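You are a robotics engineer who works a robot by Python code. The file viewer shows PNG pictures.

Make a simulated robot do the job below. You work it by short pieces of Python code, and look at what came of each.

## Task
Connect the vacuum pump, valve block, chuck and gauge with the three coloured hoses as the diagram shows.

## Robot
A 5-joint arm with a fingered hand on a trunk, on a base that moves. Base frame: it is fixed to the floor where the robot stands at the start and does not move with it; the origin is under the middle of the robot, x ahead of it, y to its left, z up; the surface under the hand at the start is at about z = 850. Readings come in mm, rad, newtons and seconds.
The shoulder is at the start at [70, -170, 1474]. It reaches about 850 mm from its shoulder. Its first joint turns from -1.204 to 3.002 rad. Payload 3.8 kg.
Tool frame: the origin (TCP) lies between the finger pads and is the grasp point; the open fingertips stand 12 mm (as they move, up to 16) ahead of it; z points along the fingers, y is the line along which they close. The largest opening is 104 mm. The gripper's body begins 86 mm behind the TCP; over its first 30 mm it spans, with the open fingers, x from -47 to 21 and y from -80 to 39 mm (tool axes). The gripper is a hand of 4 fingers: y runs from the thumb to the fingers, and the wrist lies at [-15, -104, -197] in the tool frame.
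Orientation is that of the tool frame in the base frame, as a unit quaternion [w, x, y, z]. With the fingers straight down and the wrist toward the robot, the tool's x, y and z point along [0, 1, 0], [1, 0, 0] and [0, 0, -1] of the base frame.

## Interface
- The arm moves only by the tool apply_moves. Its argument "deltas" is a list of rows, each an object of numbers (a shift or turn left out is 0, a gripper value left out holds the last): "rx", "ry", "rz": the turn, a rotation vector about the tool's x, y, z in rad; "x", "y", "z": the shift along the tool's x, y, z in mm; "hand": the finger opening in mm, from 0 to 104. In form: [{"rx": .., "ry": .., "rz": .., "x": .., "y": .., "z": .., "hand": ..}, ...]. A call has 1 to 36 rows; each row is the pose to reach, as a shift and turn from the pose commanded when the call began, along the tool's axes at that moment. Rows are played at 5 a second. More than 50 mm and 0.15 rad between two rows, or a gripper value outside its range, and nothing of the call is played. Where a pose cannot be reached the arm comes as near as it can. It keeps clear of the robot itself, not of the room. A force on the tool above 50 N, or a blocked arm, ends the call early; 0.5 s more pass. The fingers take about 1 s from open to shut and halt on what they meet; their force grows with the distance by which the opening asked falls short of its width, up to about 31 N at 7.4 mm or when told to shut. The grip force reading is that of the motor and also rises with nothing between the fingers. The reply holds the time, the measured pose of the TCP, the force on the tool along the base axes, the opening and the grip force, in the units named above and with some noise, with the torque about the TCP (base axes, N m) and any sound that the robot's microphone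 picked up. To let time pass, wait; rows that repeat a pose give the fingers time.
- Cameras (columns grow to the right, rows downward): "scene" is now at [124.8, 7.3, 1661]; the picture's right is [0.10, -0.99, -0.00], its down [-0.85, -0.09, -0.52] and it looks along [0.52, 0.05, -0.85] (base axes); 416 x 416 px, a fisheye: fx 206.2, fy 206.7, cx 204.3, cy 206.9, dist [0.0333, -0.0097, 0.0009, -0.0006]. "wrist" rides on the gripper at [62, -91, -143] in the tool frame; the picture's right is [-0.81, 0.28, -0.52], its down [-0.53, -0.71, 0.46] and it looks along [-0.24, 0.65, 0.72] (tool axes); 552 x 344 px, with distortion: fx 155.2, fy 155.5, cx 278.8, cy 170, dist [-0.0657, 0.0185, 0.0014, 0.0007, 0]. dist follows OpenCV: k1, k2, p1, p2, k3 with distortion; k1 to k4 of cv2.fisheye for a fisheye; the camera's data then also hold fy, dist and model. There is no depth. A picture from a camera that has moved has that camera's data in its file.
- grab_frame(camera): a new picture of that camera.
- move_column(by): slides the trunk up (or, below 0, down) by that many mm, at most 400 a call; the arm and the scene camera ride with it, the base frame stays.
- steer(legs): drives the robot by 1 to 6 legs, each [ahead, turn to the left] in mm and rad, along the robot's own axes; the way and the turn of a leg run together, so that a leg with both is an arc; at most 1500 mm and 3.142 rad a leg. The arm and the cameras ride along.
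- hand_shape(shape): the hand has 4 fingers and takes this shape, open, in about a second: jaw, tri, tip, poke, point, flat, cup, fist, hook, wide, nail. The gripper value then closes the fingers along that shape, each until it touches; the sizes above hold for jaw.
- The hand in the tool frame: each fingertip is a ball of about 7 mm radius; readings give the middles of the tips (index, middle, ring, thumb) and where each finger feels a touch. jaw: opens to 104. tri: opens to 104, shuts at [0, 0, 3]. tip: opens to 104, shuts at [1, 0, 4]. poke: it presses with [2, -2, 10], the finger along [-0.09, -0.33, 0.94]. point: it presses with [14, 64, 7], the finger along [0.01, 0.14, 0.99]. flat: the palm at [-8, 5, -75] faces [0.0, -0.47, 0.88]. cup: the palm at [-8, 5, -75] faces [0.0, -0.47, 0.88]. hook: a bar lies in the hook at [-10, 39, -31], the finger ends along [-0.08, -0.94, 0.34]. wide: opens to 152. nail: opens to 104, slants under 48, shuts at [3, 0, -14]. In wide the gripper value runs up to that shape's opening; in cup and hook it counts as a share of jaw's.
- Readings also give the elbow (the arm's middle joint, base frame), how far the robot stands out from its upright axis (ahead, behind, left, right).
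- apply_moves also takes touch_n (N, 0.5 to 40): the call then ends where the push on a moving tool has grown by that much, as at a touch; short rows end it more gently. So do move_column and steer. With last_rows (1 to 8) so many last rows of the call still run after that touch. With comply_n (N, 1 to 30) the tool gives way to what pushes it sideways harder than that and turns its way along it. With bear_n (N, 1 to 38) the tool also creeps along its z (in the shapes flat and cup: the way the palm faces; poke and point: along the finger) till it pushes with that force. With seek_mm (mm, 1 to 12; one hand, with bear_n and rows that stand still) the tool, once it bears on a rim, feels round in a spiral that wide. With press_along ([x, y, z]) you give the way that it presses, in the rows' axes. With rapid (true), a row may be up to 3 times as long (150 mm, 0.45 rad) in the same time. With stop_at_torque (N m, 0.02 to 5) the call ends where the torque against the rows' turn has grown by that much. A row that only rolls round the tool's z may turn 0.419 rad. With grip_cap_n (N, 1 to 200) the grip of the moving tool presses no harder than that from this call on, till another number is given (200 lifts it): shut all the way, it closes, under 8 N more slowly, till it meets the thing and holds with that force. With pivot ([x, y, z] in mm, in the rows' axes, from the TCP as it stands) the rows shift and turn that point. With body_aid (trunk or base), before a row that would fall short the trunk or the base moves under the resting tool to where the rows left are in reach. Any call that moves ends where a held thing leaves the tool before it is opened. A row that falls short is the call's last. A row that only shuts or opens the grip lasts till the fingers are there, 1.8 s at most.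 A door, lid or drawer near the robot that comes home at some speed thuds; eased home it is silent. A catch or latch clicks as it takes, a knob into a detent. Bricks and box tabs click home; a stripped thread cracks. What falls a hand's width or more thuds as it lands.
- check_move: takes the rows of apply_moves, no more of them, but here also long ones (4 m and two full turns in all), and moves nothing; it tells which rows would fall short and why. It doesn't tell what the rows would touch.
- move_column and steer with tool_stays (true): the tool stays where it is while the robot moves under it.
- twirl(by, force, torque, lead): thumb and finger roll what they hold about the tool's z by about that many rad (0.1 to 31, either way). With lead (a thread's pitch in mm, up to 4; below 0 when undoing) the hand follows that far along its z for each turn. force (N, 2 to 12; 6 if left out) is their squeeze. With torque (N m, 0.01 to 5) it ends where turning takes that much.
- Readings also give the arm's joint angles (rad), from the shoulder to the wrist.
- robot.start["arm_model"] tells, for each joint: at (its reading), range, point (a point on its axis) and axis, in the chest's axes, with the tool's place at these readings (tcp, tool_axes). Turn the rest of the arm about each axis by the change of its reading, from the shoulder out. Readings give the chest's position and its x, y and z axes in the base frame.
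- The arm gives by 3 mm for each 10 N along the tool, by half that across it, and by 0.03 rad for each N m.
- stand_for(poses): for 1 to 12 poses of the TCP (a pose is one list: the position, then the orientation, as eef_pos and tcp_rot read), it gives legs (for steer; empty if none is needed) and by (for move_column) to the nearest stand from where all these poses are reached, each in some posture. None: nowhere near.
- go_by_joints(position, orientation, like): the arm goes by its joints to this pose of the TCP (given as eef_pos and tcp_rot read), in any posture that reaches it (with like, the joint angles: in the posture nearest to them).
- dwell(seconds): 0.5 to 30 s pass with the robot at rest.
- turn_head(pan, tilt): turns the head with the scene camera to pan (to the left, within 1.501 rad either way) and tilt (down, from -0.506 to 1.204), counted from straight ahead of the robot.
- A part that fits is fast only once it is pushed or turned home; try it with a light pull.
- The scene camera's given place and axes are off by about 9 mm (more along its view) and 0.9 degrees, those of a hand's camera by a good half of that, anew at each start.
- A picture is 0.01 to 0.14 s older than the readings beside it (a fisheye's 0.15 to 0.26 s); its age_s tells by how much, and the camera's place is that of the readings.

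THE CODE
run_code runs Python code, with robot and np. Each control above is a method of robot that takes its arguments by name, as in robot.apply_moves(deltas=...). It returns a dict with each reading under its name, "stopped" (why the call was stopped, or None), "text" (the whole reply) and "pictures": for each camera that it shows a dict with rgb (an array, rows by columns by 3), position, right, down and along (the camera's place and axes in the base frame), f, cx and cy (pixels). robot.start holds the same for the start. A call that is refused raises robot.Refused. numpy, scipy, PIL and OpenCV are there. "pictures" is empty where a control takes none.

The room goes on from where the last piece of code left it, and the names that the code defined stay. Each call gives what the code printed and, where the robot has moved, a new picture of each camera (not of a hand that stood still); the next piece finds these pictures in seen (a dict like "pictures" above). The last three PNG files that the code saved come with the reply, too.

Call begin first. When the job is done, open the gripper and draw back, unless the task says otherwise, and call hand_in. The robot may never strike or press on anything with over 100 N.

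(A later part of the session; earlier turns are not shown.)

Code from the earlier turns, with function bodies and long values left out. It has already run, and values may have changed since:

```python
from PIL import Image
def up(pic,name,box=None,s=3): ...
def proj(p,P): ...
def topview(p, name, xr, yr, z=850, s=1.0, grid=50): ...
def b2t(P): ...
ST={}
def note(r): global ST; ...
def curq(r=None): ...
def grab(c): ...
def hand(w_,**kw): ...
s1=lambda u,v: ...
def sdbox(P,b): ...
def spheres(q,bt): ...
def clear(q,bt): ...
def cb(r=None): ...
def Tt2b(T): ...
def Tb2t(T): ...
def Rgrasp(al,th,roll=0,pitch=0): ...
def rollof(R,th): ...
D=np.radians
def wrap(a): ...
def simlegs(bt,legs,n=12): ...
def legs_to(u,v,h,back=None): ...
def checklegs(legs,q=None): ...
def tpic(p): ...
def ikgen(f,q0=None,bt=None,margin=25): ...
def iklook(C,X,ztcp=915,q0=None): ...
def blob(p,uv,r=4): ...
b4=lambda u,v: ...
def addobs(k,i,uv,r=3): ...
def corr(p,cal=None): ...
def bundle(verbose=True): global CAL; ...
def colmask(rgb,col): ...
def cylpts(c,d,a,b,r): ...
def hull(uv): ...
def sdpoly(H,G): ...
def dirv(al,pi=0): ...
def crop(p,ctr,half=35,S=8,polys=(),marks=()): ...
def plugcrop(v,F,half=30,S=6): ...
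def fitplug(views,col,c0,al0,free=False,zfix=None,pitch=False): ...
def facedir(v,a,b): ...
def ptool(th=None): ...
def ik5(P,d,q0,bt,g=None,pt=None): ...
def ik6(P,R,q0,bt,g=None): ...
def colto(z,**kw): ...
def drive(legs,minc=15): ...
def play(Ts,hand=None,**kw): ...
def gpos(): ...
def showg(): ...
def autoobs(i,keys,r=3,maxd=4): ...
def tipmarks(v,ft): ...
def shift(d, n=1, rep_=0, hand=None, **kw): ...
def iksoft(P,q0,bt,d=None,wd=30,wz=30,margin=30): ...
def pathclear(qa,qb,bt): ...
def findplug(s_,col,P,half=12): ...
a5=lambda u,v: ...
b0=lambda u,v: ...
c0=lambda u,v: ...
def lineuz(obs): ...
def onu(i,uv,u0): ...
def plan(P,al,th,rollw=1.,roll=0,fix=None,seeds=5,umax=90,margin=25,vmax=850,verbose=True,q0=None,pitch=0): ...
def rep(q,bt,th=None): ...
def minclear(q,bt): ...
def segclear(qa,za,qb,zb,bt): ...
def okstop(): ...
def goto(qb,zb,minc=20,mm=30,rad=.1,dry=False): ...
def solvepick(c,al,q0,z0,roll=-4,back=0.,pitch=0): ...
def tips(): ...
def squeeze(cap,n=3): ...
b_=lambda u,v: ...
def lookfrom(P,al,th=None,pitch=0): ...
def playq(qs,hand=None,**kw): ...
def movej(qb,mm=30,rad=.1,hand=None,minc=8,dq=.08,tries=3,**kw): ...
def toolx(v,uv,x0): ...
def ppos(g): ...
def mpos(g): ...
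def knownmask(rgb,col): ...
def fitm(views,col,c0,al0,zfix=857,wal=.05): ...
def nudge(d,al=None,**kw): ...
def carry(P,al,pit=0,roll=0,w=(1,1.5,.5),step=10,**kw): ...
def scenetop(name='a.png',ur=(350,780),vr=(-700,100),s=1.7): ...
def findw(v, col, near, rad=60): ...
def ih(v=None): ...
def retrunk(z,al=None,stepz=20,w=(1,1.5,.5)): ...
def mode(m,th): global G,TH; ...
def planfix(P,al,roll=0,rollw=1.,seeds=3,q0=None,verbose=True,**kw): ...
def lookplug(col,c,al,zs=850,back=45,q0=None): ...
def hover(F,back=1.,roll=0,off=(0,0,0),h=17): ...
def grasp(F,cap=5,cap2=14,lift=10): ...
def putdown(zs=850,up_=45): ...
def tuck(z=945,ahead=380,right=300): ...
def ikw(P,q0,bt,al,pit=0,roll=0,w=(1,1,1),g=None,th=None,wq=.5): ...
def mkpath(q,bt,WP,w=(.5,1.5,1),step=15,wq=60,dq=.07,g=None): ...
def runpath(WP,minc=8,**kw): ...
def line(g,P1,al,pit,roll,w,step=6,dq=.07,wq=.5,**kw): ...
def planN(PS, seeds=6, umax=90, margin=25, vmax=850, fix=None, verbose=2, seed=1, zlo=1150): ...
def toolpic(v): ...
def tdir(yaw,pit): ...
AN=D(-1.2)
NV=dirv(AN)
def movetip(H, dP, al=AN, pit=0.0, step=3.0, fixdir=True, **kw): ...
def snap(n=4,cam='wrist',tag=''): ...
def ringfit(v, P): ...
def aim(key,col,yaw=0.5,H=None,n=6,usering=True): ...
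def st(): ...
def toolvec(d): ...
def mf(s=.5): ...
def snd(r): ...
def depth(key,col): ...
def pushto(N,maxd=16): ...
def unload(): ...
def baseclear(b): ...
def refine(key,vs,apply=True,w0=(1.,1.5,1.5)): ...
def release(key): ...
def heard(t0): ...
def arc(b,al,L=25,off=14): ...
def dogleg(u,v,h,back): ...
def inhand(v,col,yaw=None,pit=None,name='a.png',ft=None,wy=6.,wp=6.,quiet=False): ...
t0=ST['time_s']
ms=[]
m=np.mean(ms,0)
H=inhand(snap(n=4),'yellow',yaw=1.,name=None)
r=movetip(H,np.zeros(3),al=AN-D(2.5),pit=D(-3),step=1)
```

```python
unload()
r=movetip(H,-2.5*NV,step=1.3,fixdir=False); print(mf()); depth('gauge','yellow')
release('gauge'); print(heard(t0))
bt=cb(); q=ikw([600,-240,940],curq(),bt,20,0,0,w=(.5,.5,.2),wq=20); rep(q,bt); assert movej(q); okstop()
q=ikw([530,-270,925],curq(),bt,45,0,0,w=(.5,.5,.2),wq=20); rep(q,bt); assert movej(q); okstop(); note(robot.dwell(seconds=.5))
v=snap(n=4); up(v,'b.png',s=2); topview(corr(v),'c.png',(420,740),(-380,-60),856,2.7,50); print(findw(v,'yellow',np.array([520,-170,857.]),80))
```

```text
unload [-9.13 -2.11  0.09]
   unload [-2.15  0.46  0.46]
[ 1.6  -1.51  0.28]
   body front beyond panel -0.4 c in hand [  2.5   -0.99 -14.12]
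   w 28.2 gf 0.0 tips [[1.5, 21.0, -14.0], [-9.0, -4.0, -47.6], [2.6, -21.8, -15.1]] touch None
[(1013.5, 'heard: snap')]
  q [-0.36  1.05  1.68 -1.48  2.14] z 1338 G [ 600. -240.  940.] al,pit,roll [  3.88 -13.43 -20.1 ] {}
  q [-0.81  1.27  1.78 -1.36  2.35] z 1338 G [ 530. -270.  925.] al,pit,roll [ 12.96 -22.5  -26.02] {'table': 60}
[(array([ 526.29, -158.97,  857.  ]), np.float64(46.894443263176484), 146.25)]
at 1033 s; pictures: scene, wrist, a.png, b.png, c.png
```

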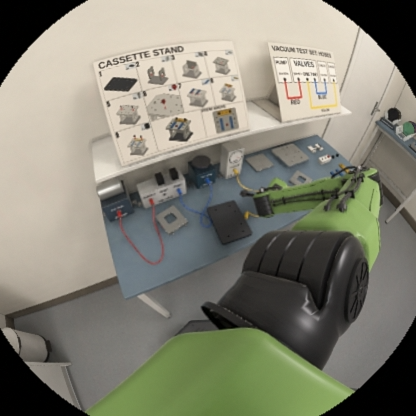

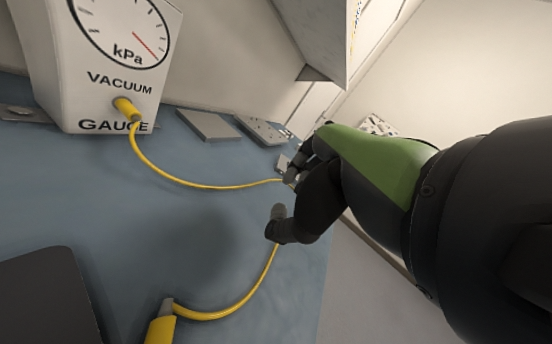

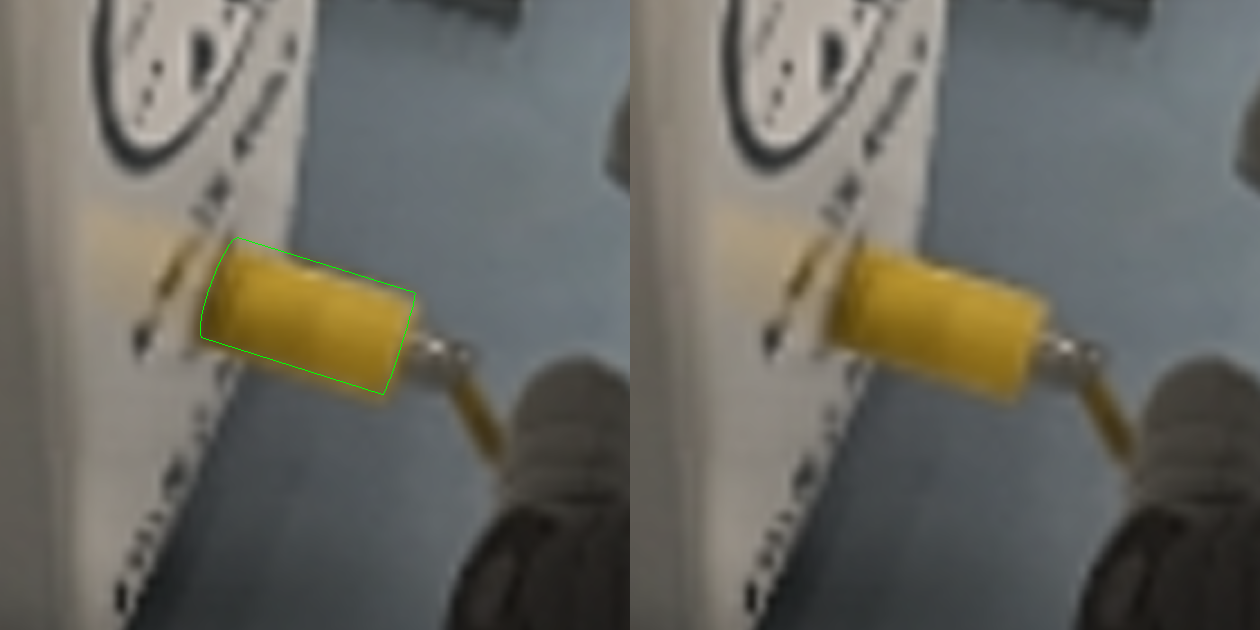

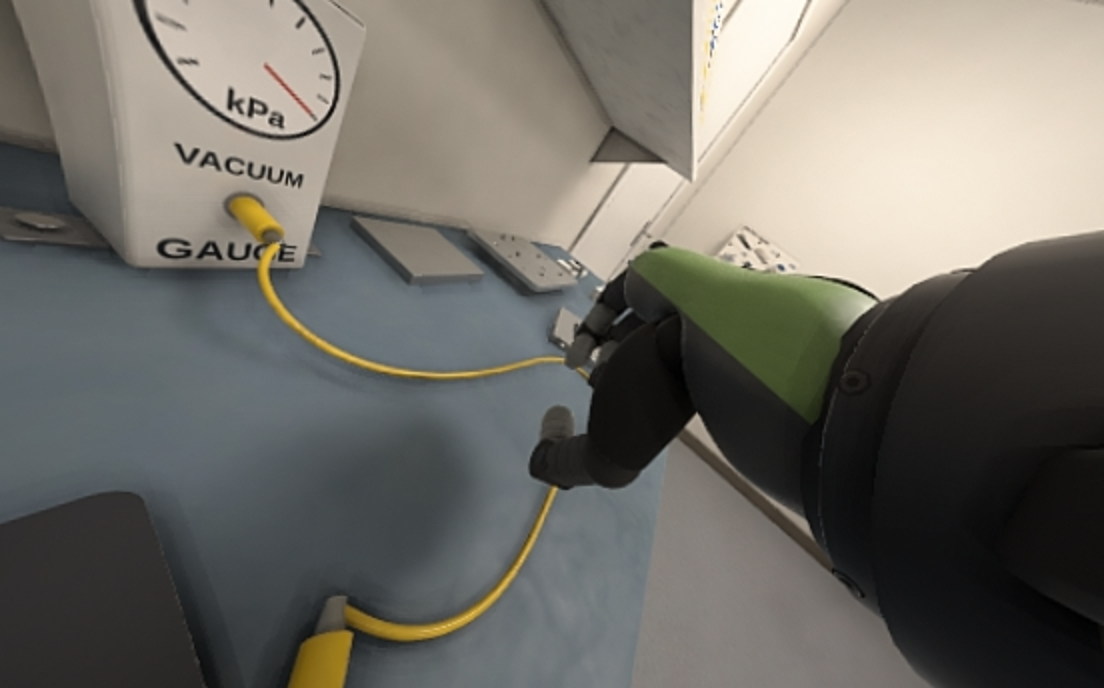

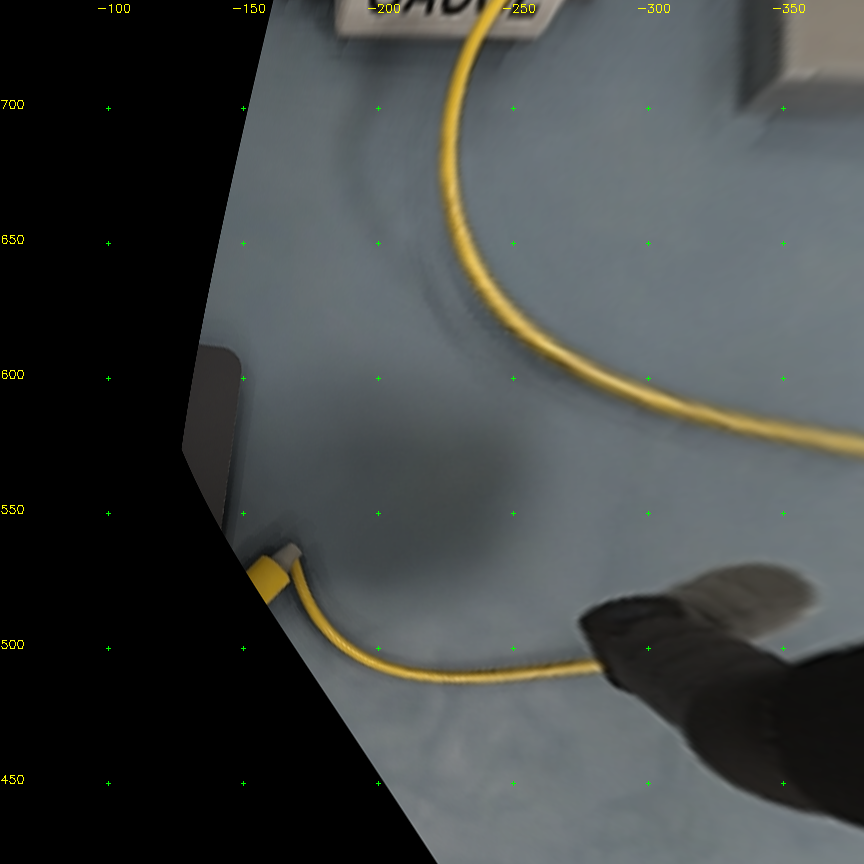

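```python
ON=np.array([738.,103.7,894.5])
for al in (30,55,80,105):
    print('al',al); R=planN([(np.array([545,-205,859.]),D(al),1.),(ON-[55,0,0],AN,.1),(ON-[11,0,0],AN,.15)],seeds=4,verbose=1,umax=78)
```

```text
al 30
c10.8 base -19 358 37.0
  q [-0.64  1.03  0.62  0.11  2.55] z 1355 G [ 545.02 -204.96  859.  ] al,pit,roll [29.99 -0.01  0.  ] {'table': 5}
  q [ 0.1   0.75  1.2  -1.33  2.33] z 1367 G [683.01 103.68 894.48] al,pit,roll [-1.2   0.    3.15] {'table': 39, 'shelf': 59, 'inst': 45}
  q [ 0.27  0.77  1.09 -1.34  2.21] z 1326 G [726.97 103.68 894.52] al,pit,roll [-1.2   0.    3.08] {'table': 39, 'shelf': 44, 'inst': 1, 'lever': 21, 'motor': 54}
al 55
c16.4 base -41 301 40.4
  q [-0.6   1.03  0.44  0.53  2.25] z 1341 G [ 545.02 -204.94  859.01] al,pit,roll [54.99 -0.01  0.04] {'table': 5}
  q [ 0.17  0.73  1.18 -1.39  2.34] z 1354 G [683.02 103.67 894.47] al,pit,roll [-1.2   0.    4.88] {'table': 38, 'shelf': 57, 'inst': 45}
  q [ 0.34  0.76  1.09 -1.42  2.22] z 1304 G [726.96 103.67 894.52] al,pit,roll [-1.19 -0.    4.72] {'table': 38, 'shelf': 41, 'inst': 1, 'lever': 21, 'motor': 58}
al 80
c22.4 base -42 214 45.4
  q [-0.64  1.01  0.43  0.8   2.  ] z 1346 G [ 545.02 -204.91  859.  ] al,pit,roll [79.99 -0.02  0.1 ] {'table': 5}
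  q [ 0.2   0.69  1.23 -1.49  2.42] z 1352 G [683.03 103.66 894.47] al,pit,roll [-1.19 -0.    7.73] {'table': 36, 'shelf': 54, 'inst': 45}
  q [ 0.36  0.74  1.16 -1.54  2.3 ] z 1294 G [726.96 103.65 894.52] al,pit,roll [-1.19 -0.    6.91] {'table': 36, 'shelf': 38, 'inst': 1, 'lever': 21}
al 105
c27.0 base -42 100 56.1
  q [-0.71  0.95  0.43  1.    1.78] z 1360 G [ 545.   -204.91  859.  ] al,pit,roll [104.99  -0.01   0.13] {'table': 5}
  q [ 0.22  0.68  1.18 -1.57  2.55] z 1360 G [683.04 103.67 894.48] al,pit,roll [-1.19 -0.01  7.9 ] {'table': 36, 'shelf': 53, 'inst': 45}
  q [ 0.36  0.75  1.11 -1.61  2.43] z 1302 G [726.96 103.64 894.52] al,pit,roll [-1.19 -0.    6.73] {'table': 36, 'shelf': 38, 'inst': 1, 'lever': 21}
at 1033 s; pictures: none, as the robot has not moved
```

```python
bt=cb()
for z in (1250,1300,1350,1400):
    b=bt.copy(); b[3]=z
    for u in (683,730):
        q,er=ik5(np.array([u,103.7,896.]),dirv(AN,D(-4)),np.array([0.2,.5,1.5,-1.5,2.2]),b); rep(q,b)
        if er>.01: print('   err',er)
for fx in ({0:75,1:300,2:D(30)},{0:60,1:330,2:D(28)}):
  for al in (35,60,85):
    print('al',al); R=planN([(np.array([545,-205,859.]),D(al),1.),(ON-[11,0,0],AN,.05)],seeds=3,verbose=1,fix=fx)
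```

```text
q [ 0.34  0.36  1.8  -1.92  2.12] z 1250 G [683.  103.7 896. ] al,pit,roll [-1.2  -4.   25.01] {'table': 28, 'shelf': 26, 'inst': 44}
  q [ 0.46  0.35  1.59 -1.83  2.08] z 1250 G [730.  103.7 896. ] al,pit,roll [-1.2  -4.   25.74] {'table': 28, 'shelf': 10, 'inst': -3, 'lever': 15}
  q [ 0.28  0.34  1.7  -1.76  2.15] z 1300 G [683.  103.7 896. ] al,pit,roll [-1.2  -4.   26.14] {'table': 27, 'shelf': 26, 'inst': 44}
  q [ 0.41  0.33  1.5  -1.68  2.11] z 1300 G [730.  103.7 896. ] al,pit,roll [-1.2  -4.   26.67] {'table': 27, 'shelf': 9, 'inst': -3, 'lever': 15}
  q [ 0.24  0.31  1.58 -1.6   2.17] z 1350 G [683.  103.7 896. ] al,pit,roll [-1.2  -4.   27.48] {'table': 26, 'shelf': 26, 'inst': 44}
  q [ 0.38  0.31  1.37 -1.52  2.13] z 1350 G [730.  103.7 896. ] al,pit,roll [-1.2  -4.   27.82] {'table': 26, 'shelf': 9, 'inst': -3, 'lever': 15}
  q [ 0.22  0.29  1.43 -1.42  2.19] z 1400 G [683.  103.7 896. ] al,pit,roll [-1.2  -4.   28.94] {'table': 25, 'shelf': 25, 'inst': 44}
  q [ 0.38  0.29  1.2  -1.34  2.14] z 1400 G [730.  103.7 896. ] al,pit,roll [-1.2  -4.   29.14] {'table': 25, 'shelf': 8, 'inst': -3, 'lever': 15}
al 35
c103.8 base 69 301 29.5
  q [-0.64  0.92  0.88  0.03  2.34] z 1422 G [ 547.52 -206.37  857.28] al,pit,roll [35.1  -0.37  6.24] {'table': 0}
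  q [ 0.15  0.52  1.24 -1.24  2.3 ] z 1420 G [727.   103.68 894.48] al,pit,roll [-1.2   0.   17.65] {'table': 29, 'shelf': 25, 'inst': 1, 'lever': 21}
al 60
c33.5 base 70 299 30.0
  q [-0.57  0.92  0.62  0.52  1.95] z 1405 G [ 545.03 -204.96  859.01] al,pit,roll [60.   -0.01  0.08] {'table': 5}
  q [ 0.14  0.53  1.25 -1.24  2.31] z 1420 G [727.01 103.68 894.47] al,pit,roll [-1.2   0.   17.38] {'table': 29, 'shelf': 25, 'inst': 1, 'lever': 21}
al 85
c40.0 base 70 299 30.0
  q [-0.77  1.12  0.63  0.9   1.88] z 1316 G [ 544.98 -204.9   859.03] al,pit,roll [84.99 -0.02 -0.  ] {'table': 5}
  q [ 0.13  0.54  1.32 -1.31  2.31] z 1403 G [727.02 103.67 894.47] al,pit,roll [-1.19  0.   16.35] {'table': 30, 'shelf': 26, 'inst': 1, 'lever': 21}
al 35
c15.6 base 59 331 27.9
  q [-0.51  0.9   0.73  0.11  2.21] z 1421 G [ 545.79 -205.56  858.48] al,pit,roll [35.04 -0.09  2.  ] {'table': 3}
  q [ 0.2   0.54  1.16 -1.18  2.24] z 1420 G [727.   103.68 894.48] al,pit,roll [-1.2   0.   16.52] {'table': 30, 'shelf': 26, 'inst': 1, 'lever': 21}
al 60
c12.2 base 60 330 28.0
  q [-0.64  1.02  0.67  0.53  2.05] z 1363 G [ 545.   -204.94  859.02] al,pit,roll [59.99 -0.01 -0.01] {'table': 5}
  q [ 0.19  0.54  1.17 -1.19  2.25] z 1420 G [727.01 103.68 894.48] al,pit,roll [-1.2   0.   16.44] {'table': 30, 'shelf': 26, 'inst': 1, 'lever': 21}
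al 85
c21.0 base 60 330 28.0
  q [-0.78  1.22  0.56  1.    1.95] z 1268 G [ 544.96 -204.86  859.04] al,pit,roll [84.98 -0.02 -0.03] {'table': 5}
  q [ 0.17  0.59  1.37 -1.39  2.24] z 1364 G [727.02 103.67 894.46] al,pit,roll [-1.19  0.01 13.09] {'table': 32, 'shelf': 30, 'inst': 1, 'lever': 21}
at 1033 s; pictures: none, as the robot has not moved
```

```python
bt=cb(); q=ikw([520,-200,940],curq(),bt,50,0,0,w=(.5,.5,.5),wq=5); rep(q,bt); assert movej(q); okstop()
mode('tip',4); note(robot.apply_moves(deltas=[{'hand':26.}]*3)); note(robot.apply_moves(deltas=[{'hand':4.}]*3)); tips()
GC=np.array(ST['fingertips'][0])
for z in (1338,1390,1430):
    b=bt.copy(); b[3]=z; q=curq()
    for P in ([508,-171,860],[522,-228,860]):
        q=ikw(P,q,b,50,0,3,w=(.15,.5,.7),g=GC); rep(q,b)
v=snap(n=4); topview(corr(v),'c.png',(440,640),(-300,-80),856,4,50); print(findw(v,'yellow',np.array([520,-170,857.]),80))
```

```text
q [-1.03  1.48  2.02 -1.4   2.65] z 1339 G [ 520.   -200.    939.99] al,pit,roll [ 22.13 -18.45 -21.08] {}
   w 4.7 gf 0.0 tips [[0.9, 8.6, 4.4], [-9.3, -4.6, -48.0], [0.1, -9.1, 3.4]] touch None
  q [-1.03  1.39  1.94 -0.97  2.39] z 1338 G [ 500.93 -165.16  860.38] al,pit,roll [45.61  1.01 -3.49] {'table': 22}
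  q [-1.03  1.39  1.8  -0.94  2.48] z 1338 G [ 515.62 -221.4   859.73] al,pit,roll [39.29  1.46 -7.49] {'table': 20}
  q [-0.85  1.12  1.71 -0.61  1.91] z 1390 G [ 499.78 -167.04  861.01] al,pit,roll [59.19  2.28  0.56] {'table': 24}
  q [-0.87  1.18  1.51 -0.39  1.95] z 1390 G [ 513.67 -224.25  860.93] al,pit,roll [60.67  2.59  0.07] {'table': 24}
  q [-0.65  0.88  1.6  -0.73  1.72] z 1430 G [ 500.46 -165.82  860.84] al,pit,roll [50.55  1.35 -0.59] {'table': 24}
  q [-0.66  0.95  1.41 -0.49  1.75] z 1430 G [ 514.22 -223.14  860.51] al,pit,roll [53.07  2.45 -2.58] {'table': 23}
[(array([ 523.67, -154.85,  857.  ]), np.float64(128.74643293632283), 397.25)]
at 1039 s; pictures: scene, wrist, c.png
```

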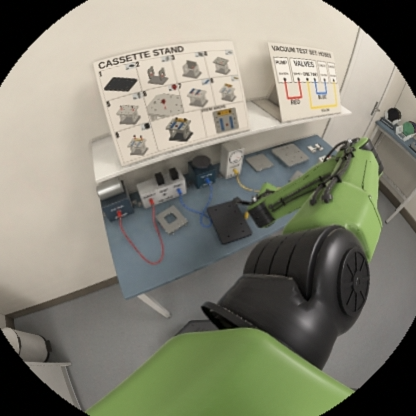

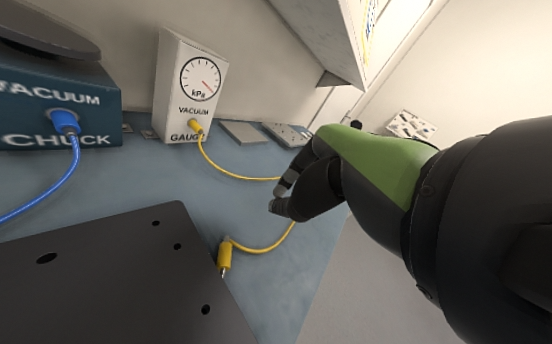

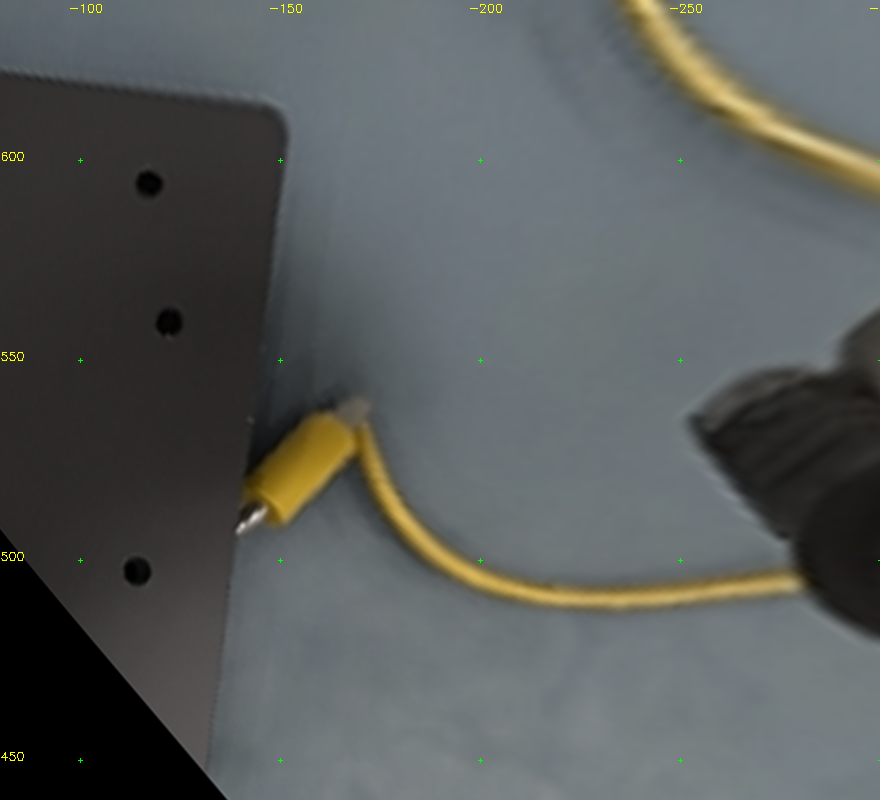

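```python
bt=cb(); bt[3]=1410; W=(.3,.5,.7)
q=ikw([508,-167,925],np.array([-.75,1,1.7,-.7,1.8]),bt,52,0,1,w=W,g=GC); rep(q,bt); goto(q,1410)
assert line(GC,[508,-167,872],52,0,1,W,step=6,wq=8,touch_n=3.); okstop(); showg()
note(robot.move_column(by=float(860.-ppos(GC)[2]),touch_n=1.5)); print(ppos(GC),mpos(GC),ST['stopped']); tips()
z=mpos(GC)[2]+(1 if ST['stopped'] else 0); A=[crop(snap(n=2),(270,200),45,5)]
assert line(GC,[510,-195,z],53,0,1,W,step=4,wq=8); okstop(); A.append(crop(snap(n=2),(270,200),45,5))
assert line(GC,[514,-224,z],54,0,1,W,step=4,wq=8); okstop(); A.append(crop(snap(n=2),(270,200),45,5)); Image.fromarray(np.hstack(A)).save('b.png')
note(robot.move_column(by=40.)); okstop()
assert line(GC,[505,-255,905],54,0,0,W,step=8,wq=8); okstop(); note(robot.dwell(seconds=.5))
v=snap(n=4); topview(corr(v),'c.png',(440,640),(-300,-80),856,4,50); print(findw(v,'yellow',np.array([530,-190,857.]),80)); showg()
```

```text
q [-1.03  1.39  1.91 -0.89  2.31] z 1410 G [ 500.45 -161.82  925.69] al,pit,roll [50.72 -0.25 -1.66] {}
goto: clearance 76, 2 steps
t 1044.5 stop: None | tcp(t) [ 499.92 -160.68  877.3 ] F(t) [-0.7   0.12 -0.5 ] M [-0.01  0.   -0.02] w 4.7 gf 0.0 | q [-0.76  1.02  1.73 -0.75  1.85] base(t) [ 67.84 228.06] hd 20.8 z 1410.1
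   G [ 499.89 -159.98  873.93] al,pit,roll [52.82  1.83 -0.89]
[ 508.51 -165.02  858.33] [ 508.72 -164.03  858.85] None
   w 4.7 gf 0.0 tips [[0.9, 8.6, 4.4], [-9.3, -4.6, -48.0], [0.1, -9.1, 3.4]] touch None
[(array([ 547.69, -210.87,  857.  ]), np.float64(121.63323471640878), 426.0)]
t 1053.0 stop: None | tcp(t) [ 497.87 -250.47  908.9 ] F(t) [0.09 0.29 0.4 ] M [ 0.02 -0.02 -0.01] w 4.7 gf 0.0 | q [-0.91  1.2   1.51 -0.48  2.04] base(t) [ 68.19 229.84] hd 20.8 z 1436.9
   G [ 497.73 -249.84  905.52] al,pit,roll [54.15 -0.17 -0.37]
at 1053 s; pictures: scene, wrist, b.png, c.png
```

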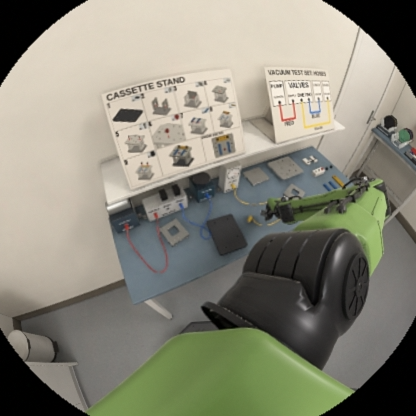

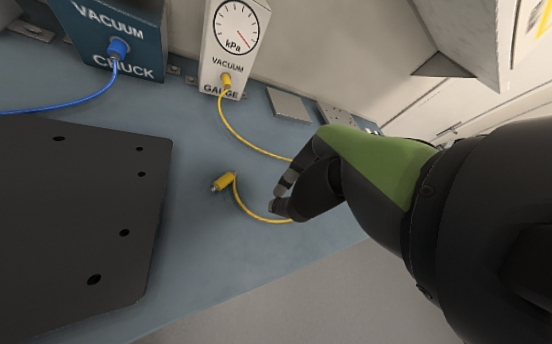

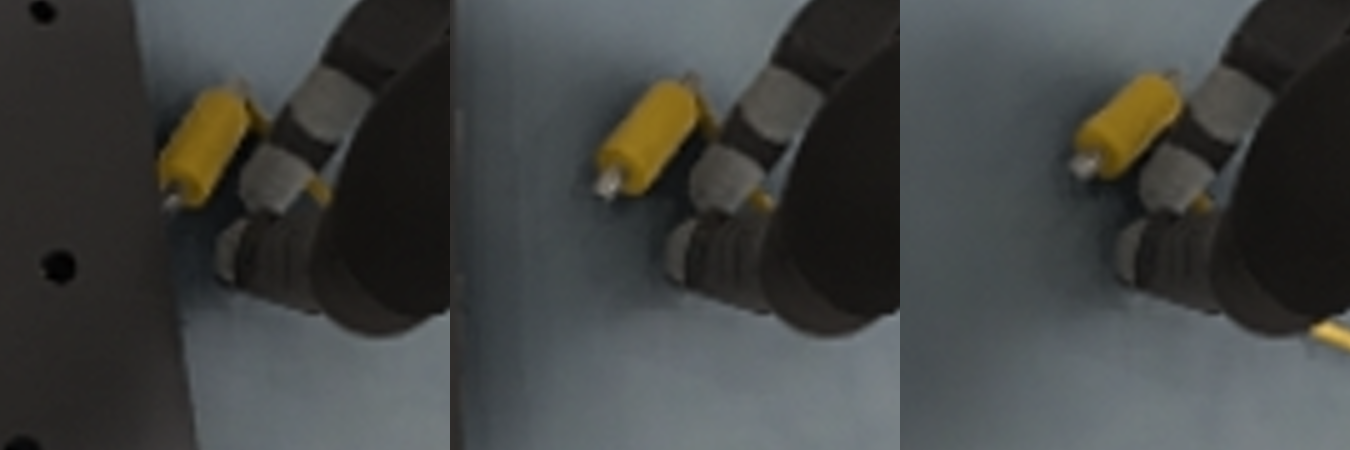

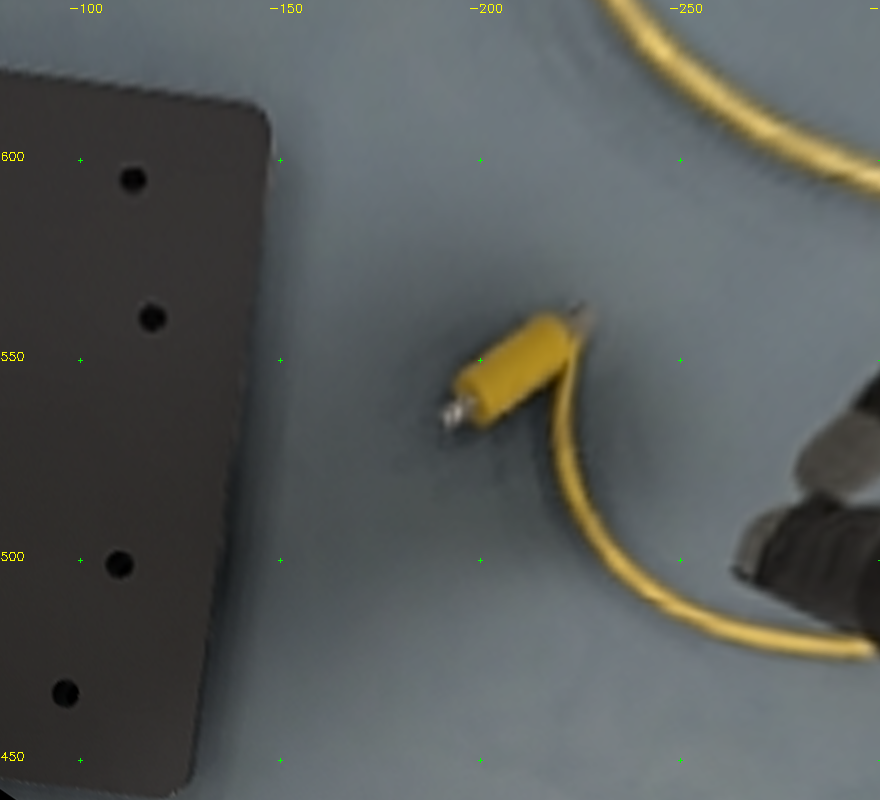

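```python
pts=[np.array([525.,-206])]+[arc((560,-226),a,30,-13) for a in (110,90,70,52)]; print(np.round(pts))
assert line(GC,np.r_[pts[0],900],52,0,1,W,step=8,wq=8); okstop()
assert line(GC,np.r_[pts[0],872],52,0,1,W,step=6,wq=8,touch_n=3.); okstop()
note(robot.move_column(by=float(859.8-ppos(GC)[2]),touch_n=1.5)); print(ppos(GC),mpos(GC),ST['stopped']); tips()
z=mpos(GC)[2]+(1 if ST['stopped'] else 0); A=[crop(snap(n=2),(270,195),45,5)]
for P in pts[1:3]: assert line(GC,np.r_[P,z],52,0,1,W,step=4,wq=8); okstop()
A.append(crop(snap(n=2),(270,195),45,5))
for P in pts[3:]: assert line(GC,np.r_[P,z],52,0,1,W,step=4,wq=8); okstop()
A.append(crop(snap(n=2),(270,195),45,5)); Image.fromarray(np.hstack(A)).save('b.png')
assert line(GC,mpos(GC)+[-4,2,40],52,0,0,W,step=8,wq=8); okstop()
assert line(GC,[520,-255,905],54,0,0,W,step=8,wq=8); okstop(); note(robot.dwell(seconds=.5))
v=snap(n=4); topview(corr(v),'c.png',(460,660),(-300,-80),856,4,50); print(findw(v,'yellow',np.array([560,-200,857.]),80)); showg()
```

```text
[[ 525. -206.]
 [ 538. -202.]
 [ 547. -196.]
 [ 558. -193.]
 [ 568. -194.]]
[ 525.86 -207.32  860.53] [ 525.66 -207.37  861.49] None
   w 4.7 gf 0.1 tips [[0.9, 8.6, 4.4], [-9.3, -4.6, -48.0], [0.1, -9.1, 3.4]] touch None
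[(array([ 579.14, -191.54,  857.  ]), np.float64(120.88884399632771), 430.25)]
t 1066.4 stop: None | tcp(t) [ 513.3  -250.43  909.9 ] F(t) [ 0.67 -0.21 -0.8 ] M [ 0.04 -0.03  0.04] w 4.7 gf 0.1 | q [-0.91  1.23  1.5  -0.46  2.07] base(t) [ 67.85 229.11] hd 20.8 z 1427.1
   G [ 513.22 -249.77  906.52] al,pit,roll [54.88  0.89 -0.89]
at 1066 s; pictures: scene, wrist, b.png, c.png
```

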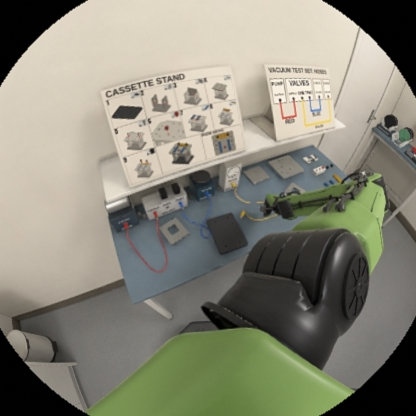

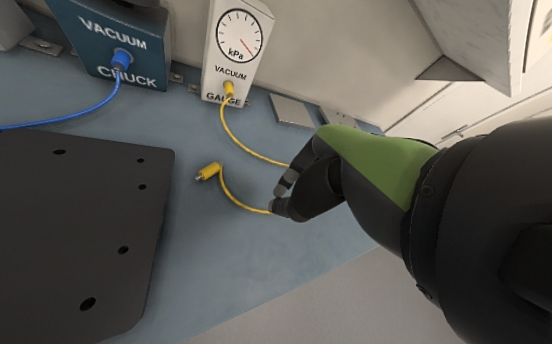

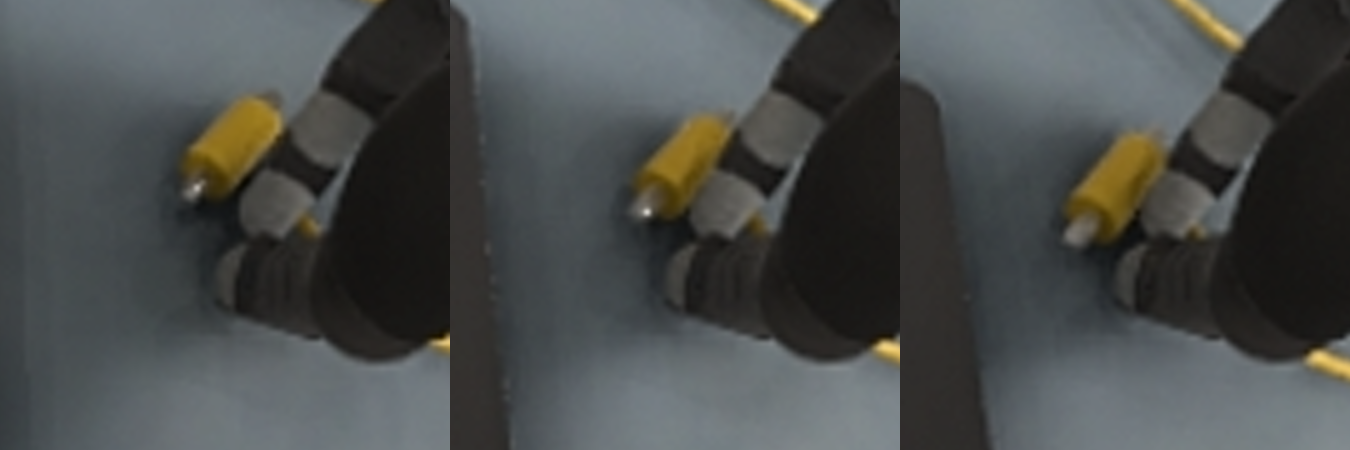

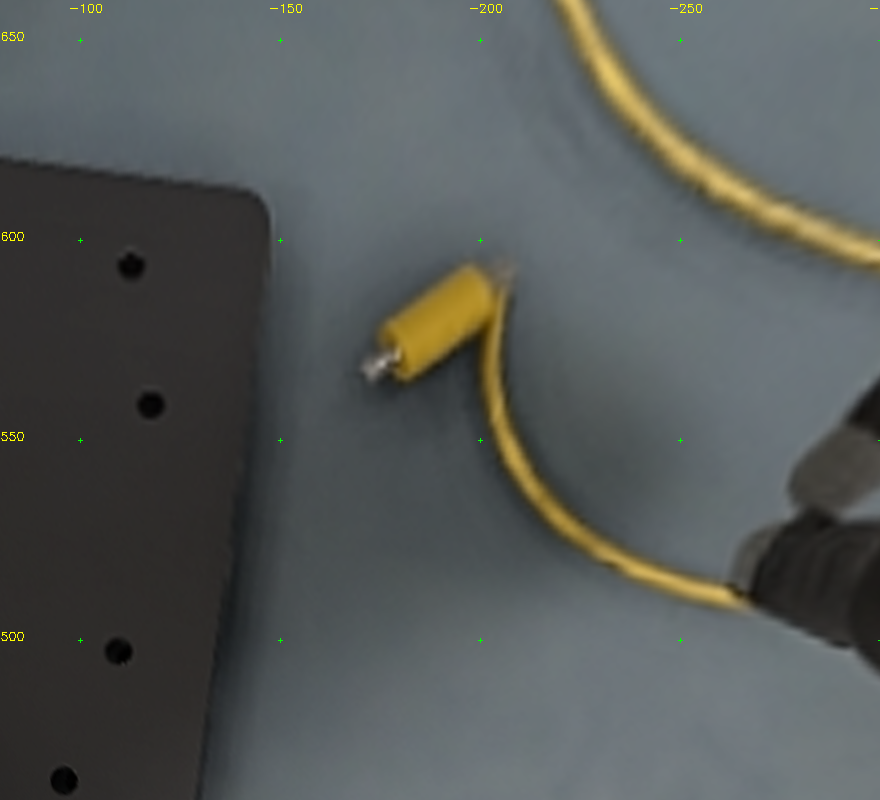

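```python
bt=cb(); c=np.array([579,-191,860.])
for z in (1300,1340,1380,1427):
    b=bt.copy(); b[3]=z; q=np.array([-.8,1.2,1.2,.1,1.7]); print(z)
    for al in (88,60,28):
        q=ikw(c,q,b,al,0,0,w=(1,.5,.7),g=np.array([.4,0,3.7])); rep(q,b)
```

```text
1300
  q [-0.96  1.54  1.25  0.42  2.02] z 1300 G [ 578.54 -191.31  860.27] al,pit,roll [90.71 15.61  6.62] {'table': 24}
  q [-1.01  1.56  1.25  0.38  2.47] z 1300 G [ 578.5  -191.17  860.3 ] al,pit,roll [65.33 23.   17.64] {'table': 12}
  q [-0.87  1.37  1.2   0.44  2.65] z 1300 G [ 578.45 -191.09  860.23] al,pit,roll [44.82 36.44 25.31] {'table': -4}
1340
  q [-0.86  1.37  1.48 -0.11  1.71] z 1340 G [ 578.48 -191.2   860.26] al,pit,roll [87.89  0.02 -2.81] {'table': 22}
  q [-0.83  1.32  1.61 -0.49  2.09] z 1340 G [ 578.43 -190.96  860.22] al,pit,roll [60.71  5.99 -4.19] {'table': 21}
  q [-0.44  0.95  1.71 -1.25  1.93] z 1340 G [ 578.54 -190.62  860.17] al,pit,roll [ 27.94   3.03 -11.36] {'table': 18}
1380
  q [-0.64  1.08  1.39 -0.13  1.36] z 1380 G [ 578.45 -191.18  860.21] al,pit,roll [87.09 -2.56 -9.75] {'table': 19}
  q [-0.6   1.03  1.52 -0.55  1.7 ] z 1380 G [ 578.42 -190.93  860.2 ] al,pit,roll [60.05  3.13 -7.66] {'table': 20}
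  q [-0.35  0.85  1.56 -1.16  1.8 ] z 1380 G [ 578.55 -190.63  860.21] al,pit,roll [27.83  1.15 -7.95] {'table': 20}
1427
  q [-0.47  0.88  1.26 -0.15  1.06] z 1427 G [ 578.44 -191.16  860.21] al,pit,roll [ 86.11  -7.71 -11.65] {'table': 18}
  q [-0.43  0.85  1.36 -0.54  1.43] z 1427 G [ 578.43 -190.92  860.22] al,pit,roll [59.52 -0.48 -7.33] {'table': 20}
  q [-0.25  0.75  1.37 -1.04  1.7 ] z 1427 G [ 578.56 -190.64  860.25] al,pit,roll [27.85  0.14 -4.25] {'table': 22}
at 1066 s; pictures: none, as the robot has not moved
```

```python
GM=np.array([.4,0,3.7]); W=(1,.4,1.)
note(robot.apply_moves(deltas=[{'hand':23.}]*3)); tips()
b=cb(); b[3]=1345; qg=ikw([579,-191,861],np.array([-.85,1.35,1.47,-.1,1.7]),b,88,0,0,w=W,g=GM); rep(qg,b)
goto(qg,1345+45); note(robot.move_column(by=float(875-ppos(GM)[2]))); okstop(); note(robot.dwell(seconds=.5))
v=snap(n=3); p=corr(v); ft=np.array(ST['fingertips']); tp=[ppos(ft[i]) for i in (0,3)]; print(tp)
Image.fromarray(crop(p,(280,195),45,9,marks=[proj(p,np.r_[t[:2],857]) for t in tp])).save('b.png')
```

```text
w 22.8 gf 0.0 tips [[0.8, 17.7, 3.5], [-9.3, -4.6, -48.0], [-0.1, -18.9, 3.8]] touch None
  q [-0.83  1.32  1.47 -0.11  1.67] z 1345 G [ 578.47 -191.2   861.25] al,pit,roll [87.66  0.01 -3.99] {'table': 23}
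goto: clearance 68, 2 steps
[array([ 597.44, -189.46,  876.99]), array([ 560.93, -188.95,  874.31])]
at 1072 s; pictures: scene, wrist, b.png
```

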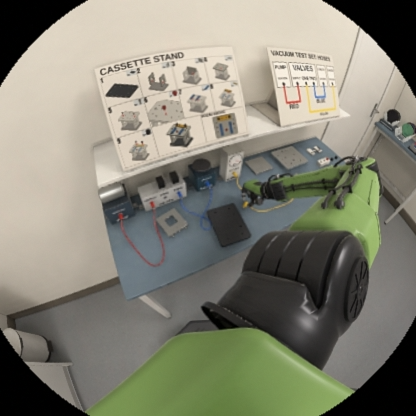

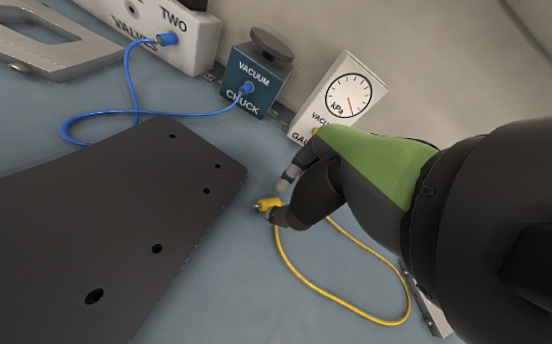

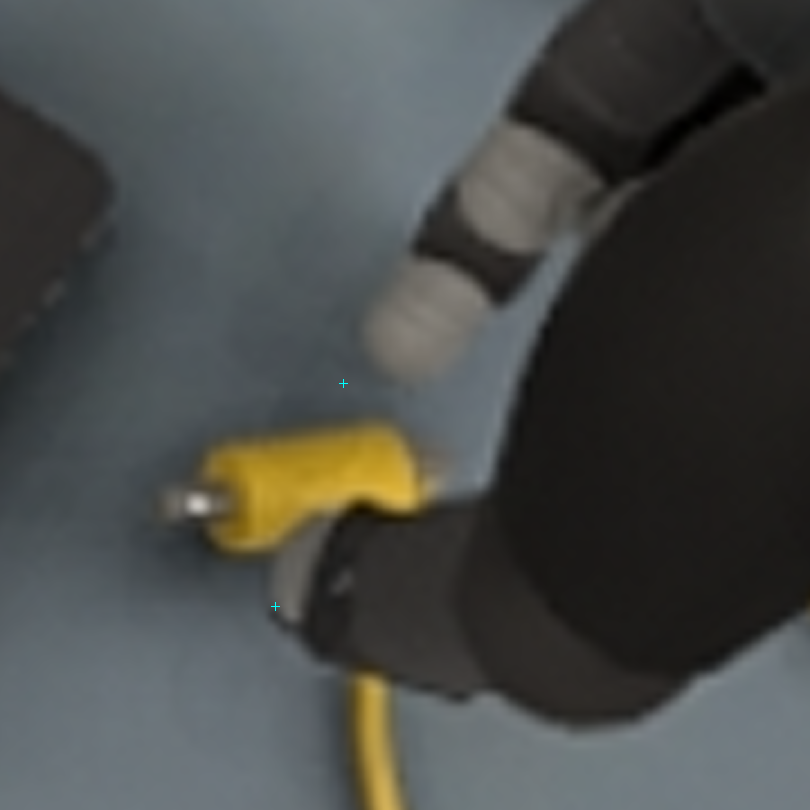

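```python
note(robot.move_column(by=float(860.3-ppos(ft[3])[2]),touch_n=1.5)); print(ST['stopped'],ppos(ft[3]),ppos(ft[0])); tips()
if ST['stopped']: note(robot.move_column(by=1.))
z=mpos(GM)[2]; A=[crop(snap(n=2),(280,195),45,5)]
note(robot.apply_moves(deltas=[{'hand':11.}]*3,grip_cap_n=4)); tips(); A.append(crop(snap(n=2),(280,195),45,5))
assert line(GM,[577,-203,z+1],48,3,-5,W,step=1.5,wq=5); okstop(); tips(); showg(); A.append(crop(snap(n=2),(280,195),45,5))
note(robot.apply_moves(deltas=[{'hand':26.}]*2)); note(robot.move_column(by=45.)); okstop(); Image.fromarray(np.hstack(A)).save('b.png')
assert line(GM,[540,-250,912],50,0,-3,(.3,.5,.7),step=8,wq=8); okstop(); note(robot.dwell(seconds=.5))
v=snap(n=4); topview(corr(v),'c.png',(460,660),(-300,-80),856,4,50); print(findw(v,'yellow',np.array([575,-200,857.]),80)); showg()
```

```text
None [ 561.15 -191.22  858.31] [ 597.66 -191.73  860.99]
   w 22.8 gf 0.0 tips [[0.8, 17.7, 3.5], [-9.3, -4.6, -48.0], [-0.1, -18.9, 3.8]] touch None
   w 15.5 gf 4.4 tips [[1.1, 11.6, 3.2], [-7.4, -4.6, -54.0], [0.3, -11.6, 1.4]] touch [[0.0, 7.5, 5.9], None, None, [1.7, -6.5, 3.3]]
   w 15.1 gf 3.9 tips [[1.1, 10.9, 3.7], [-7.6, -4.5, -54.3], [0.3, -11.6, 1.4]] touch [[-1.2, 7.1, 6.2], None, None, [0.8, -5.7, 4.7]]
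t 1077.6 stop: None | tcp(t) [ 578.5  -203.34  864.2 ] F(t) [0.33 1.05 0.7 ] M [ 0.03  0.   -0.01] w 15.1 gf 3.9 | q [-0.77  1.24  1.63 -0.66  2.17] base(t) [ 66.89 229.73] hd 20.8 z 1344.8
   G [ 579.03 -202.55  860.89] al,pit,roll [48.47  8.64 -6.29]
[(array([ 582.48, -197.76,  857.  ]), np.float64(55.890764698397895), 418.25)]
t 1083.0 stop: None | tcp(t) [ 541.15 -248.98  917.3 ] F(t) [-0.13  0.25  0.2 ] M [-0.04  0.01  0.01] w 28.2 gf 0.1 | q [-1.05  1.47  1.67 -0.78  2.43] base(t) [ 67.75 227.46] hd 20.8 z 1388.3
   G [ 541.36 -248.72  913.87] al,pit,roll [45.63 -1.61 -7.94]
at 1083 s; pictures: scene, wrist, b.png, c.png
```

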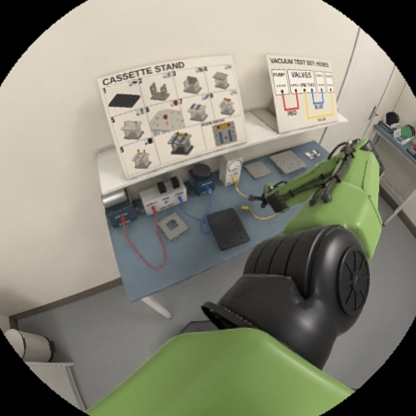

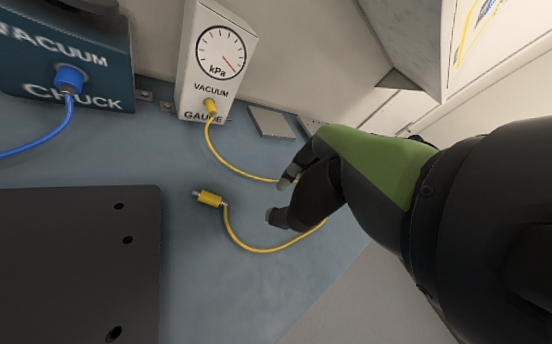

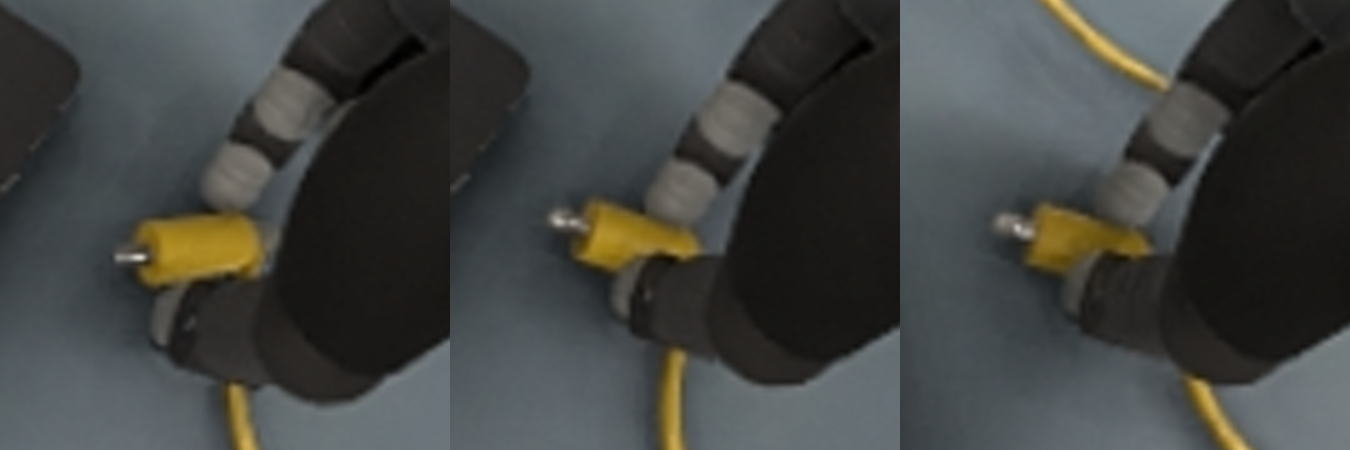

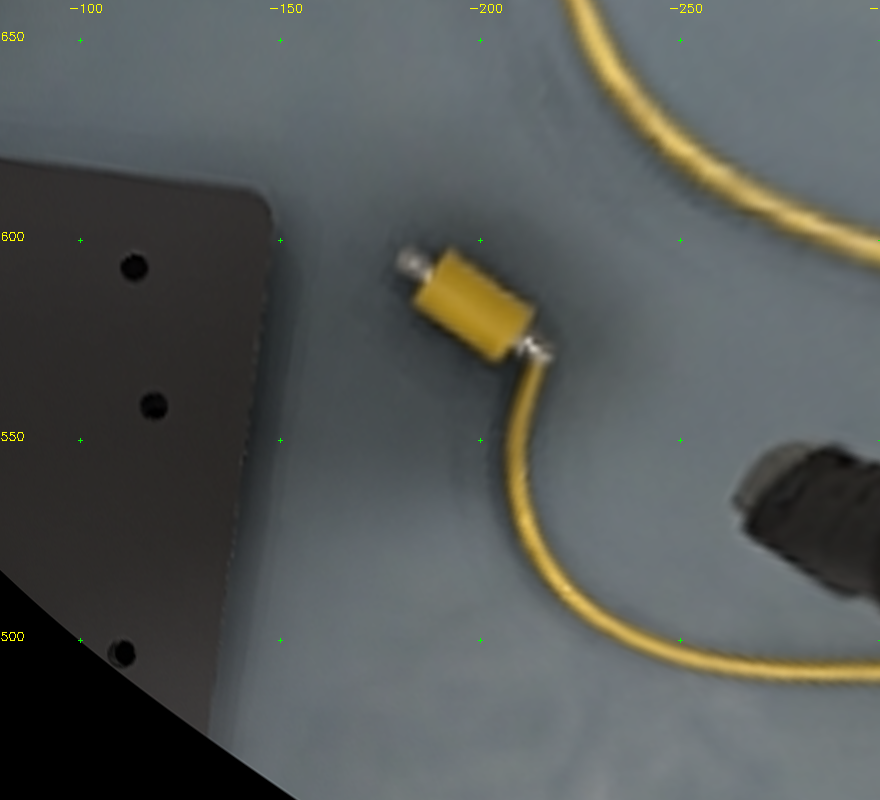

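```python
note(robot.move_column(by=35.)); okstop()
mode('nail',28); note(robot.apply_moves(deltas=[{'hand':24.}]*4)); tips()
PS=[(np.array([582,-198,859.]),D(56),1.),(ON-[55,0,0],AN,.08),(ON-[11,0,0],AN,.08)]
R=planN(PS,seeds=4,verbose=2,umax=72)
for fx in ({0:60,1:340,2:D(30)},{0:68,1:370,2:D(30)},{0:68,1:350,2:D(36)}): Rr=planN(PS,seeds=3,verbose=1,fix=fx)
```

```text
w 24.4 gf 0.1 tips [[1.7, 20.4, -13.7], [-9.6, -3.9, -46.8], [2.1, -20.2, -15.2]] touch None
c14.4 base -35 253 41.3
  q [-0.6   1.03  0.63  0.34  2.25] z 1360 G [ 582.01 -197.95  859.01] al,pit,roll [55.99 -0.01  0.02] {'table': 5}
  q [ 0.2   0.66  1.18 -1.38  2.38] z 1375 G [683.01 103.67 894.48] al,pit,roll [-1.2   0.    9.72] {'table': 34, 'shelf': 51, 'inst': 45}
  q [ 0.36  0.69  1.04 -1.37  2.28] z 1340 G [726.97 103.68 894.51] al,pit,roll [-1.2  -0.    9.92] {'table': 34, 'shelf': 33, 'inst': 1, 'lever': 21}
c15.5 base 60 340 30.0
  q [-0.64  1.06  0.66  0.46  2.16] z 1346 G [ 582.   -197.94  859.02] al,pit,roll [55.99 -0.01  0.  ] {'table': 5}
  q [-0.02  0.63  1.49 -1.39  2.36] z 1387 G [683.02 103.66 894.47] al,pit,roll [-1.19  0.   10.77] {'table': 34, 'shelf': 50, 'inst': 45}
  q [ 0.13  0.64  1.37 -1.4   2.27] z 1363 G [726.99 103.68 894.51] al,pit,roll [-1.2  -0.   10.11] {'table': 34, 'shelf': 33, 'inst': 1, 'lever': 21}
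c20.6 base 66 370 30.0
  q [-0.66  1.1   0.56  0.58  2.2 ] z 1319 G [ 581.99 -197.91  859.03] al,pit,roll [55.99 -0.01 -0.01] {'table': 5}
  q [-0.07  0.68  1.49 -1.38  2.37] z 1383 G [683.02 103.67 894.47] al,pit,roll [-1.19  0.    7.41] {'table': 36, 'shelf': 54, 'inst': 45}
  q [ 0.08  0.68  1.37 -1.37  2.28] z 1364 G [726.99 103.69 894.51] al,pit,roll [-1.2  -0.    7.14] {'table': 36, 'shelf': 37, 'inst': 1, 'lever': 21}
c28.8 base 65 350 35.8
  q [-0.61  1.    0.39  0.66  2.17] z 1347 G [ 582.31 -197.58  859.03] al,pit,roll [55.98 -0.12  1.12] {'table': 5}
  q [-0.14  0.69  1.41 -1.31  2.5 ] z 1417 G [683.03 103.67 894.46] al,pit,roll [-1.2   0.    7.04] {'table': 36, 'shelf': 54, 'inst': 45}
  q [ 0.    0.7   1.3  -1.32  2.4 ] z 1396 G [726.99 103.69 894.51] al,pit,roll [-1.2  -0.    5.95] {'table': 37, 'shelf': 39, 'inst': 1, 'lever': 21}
at 1087 s; pictures: scene, wrist
```

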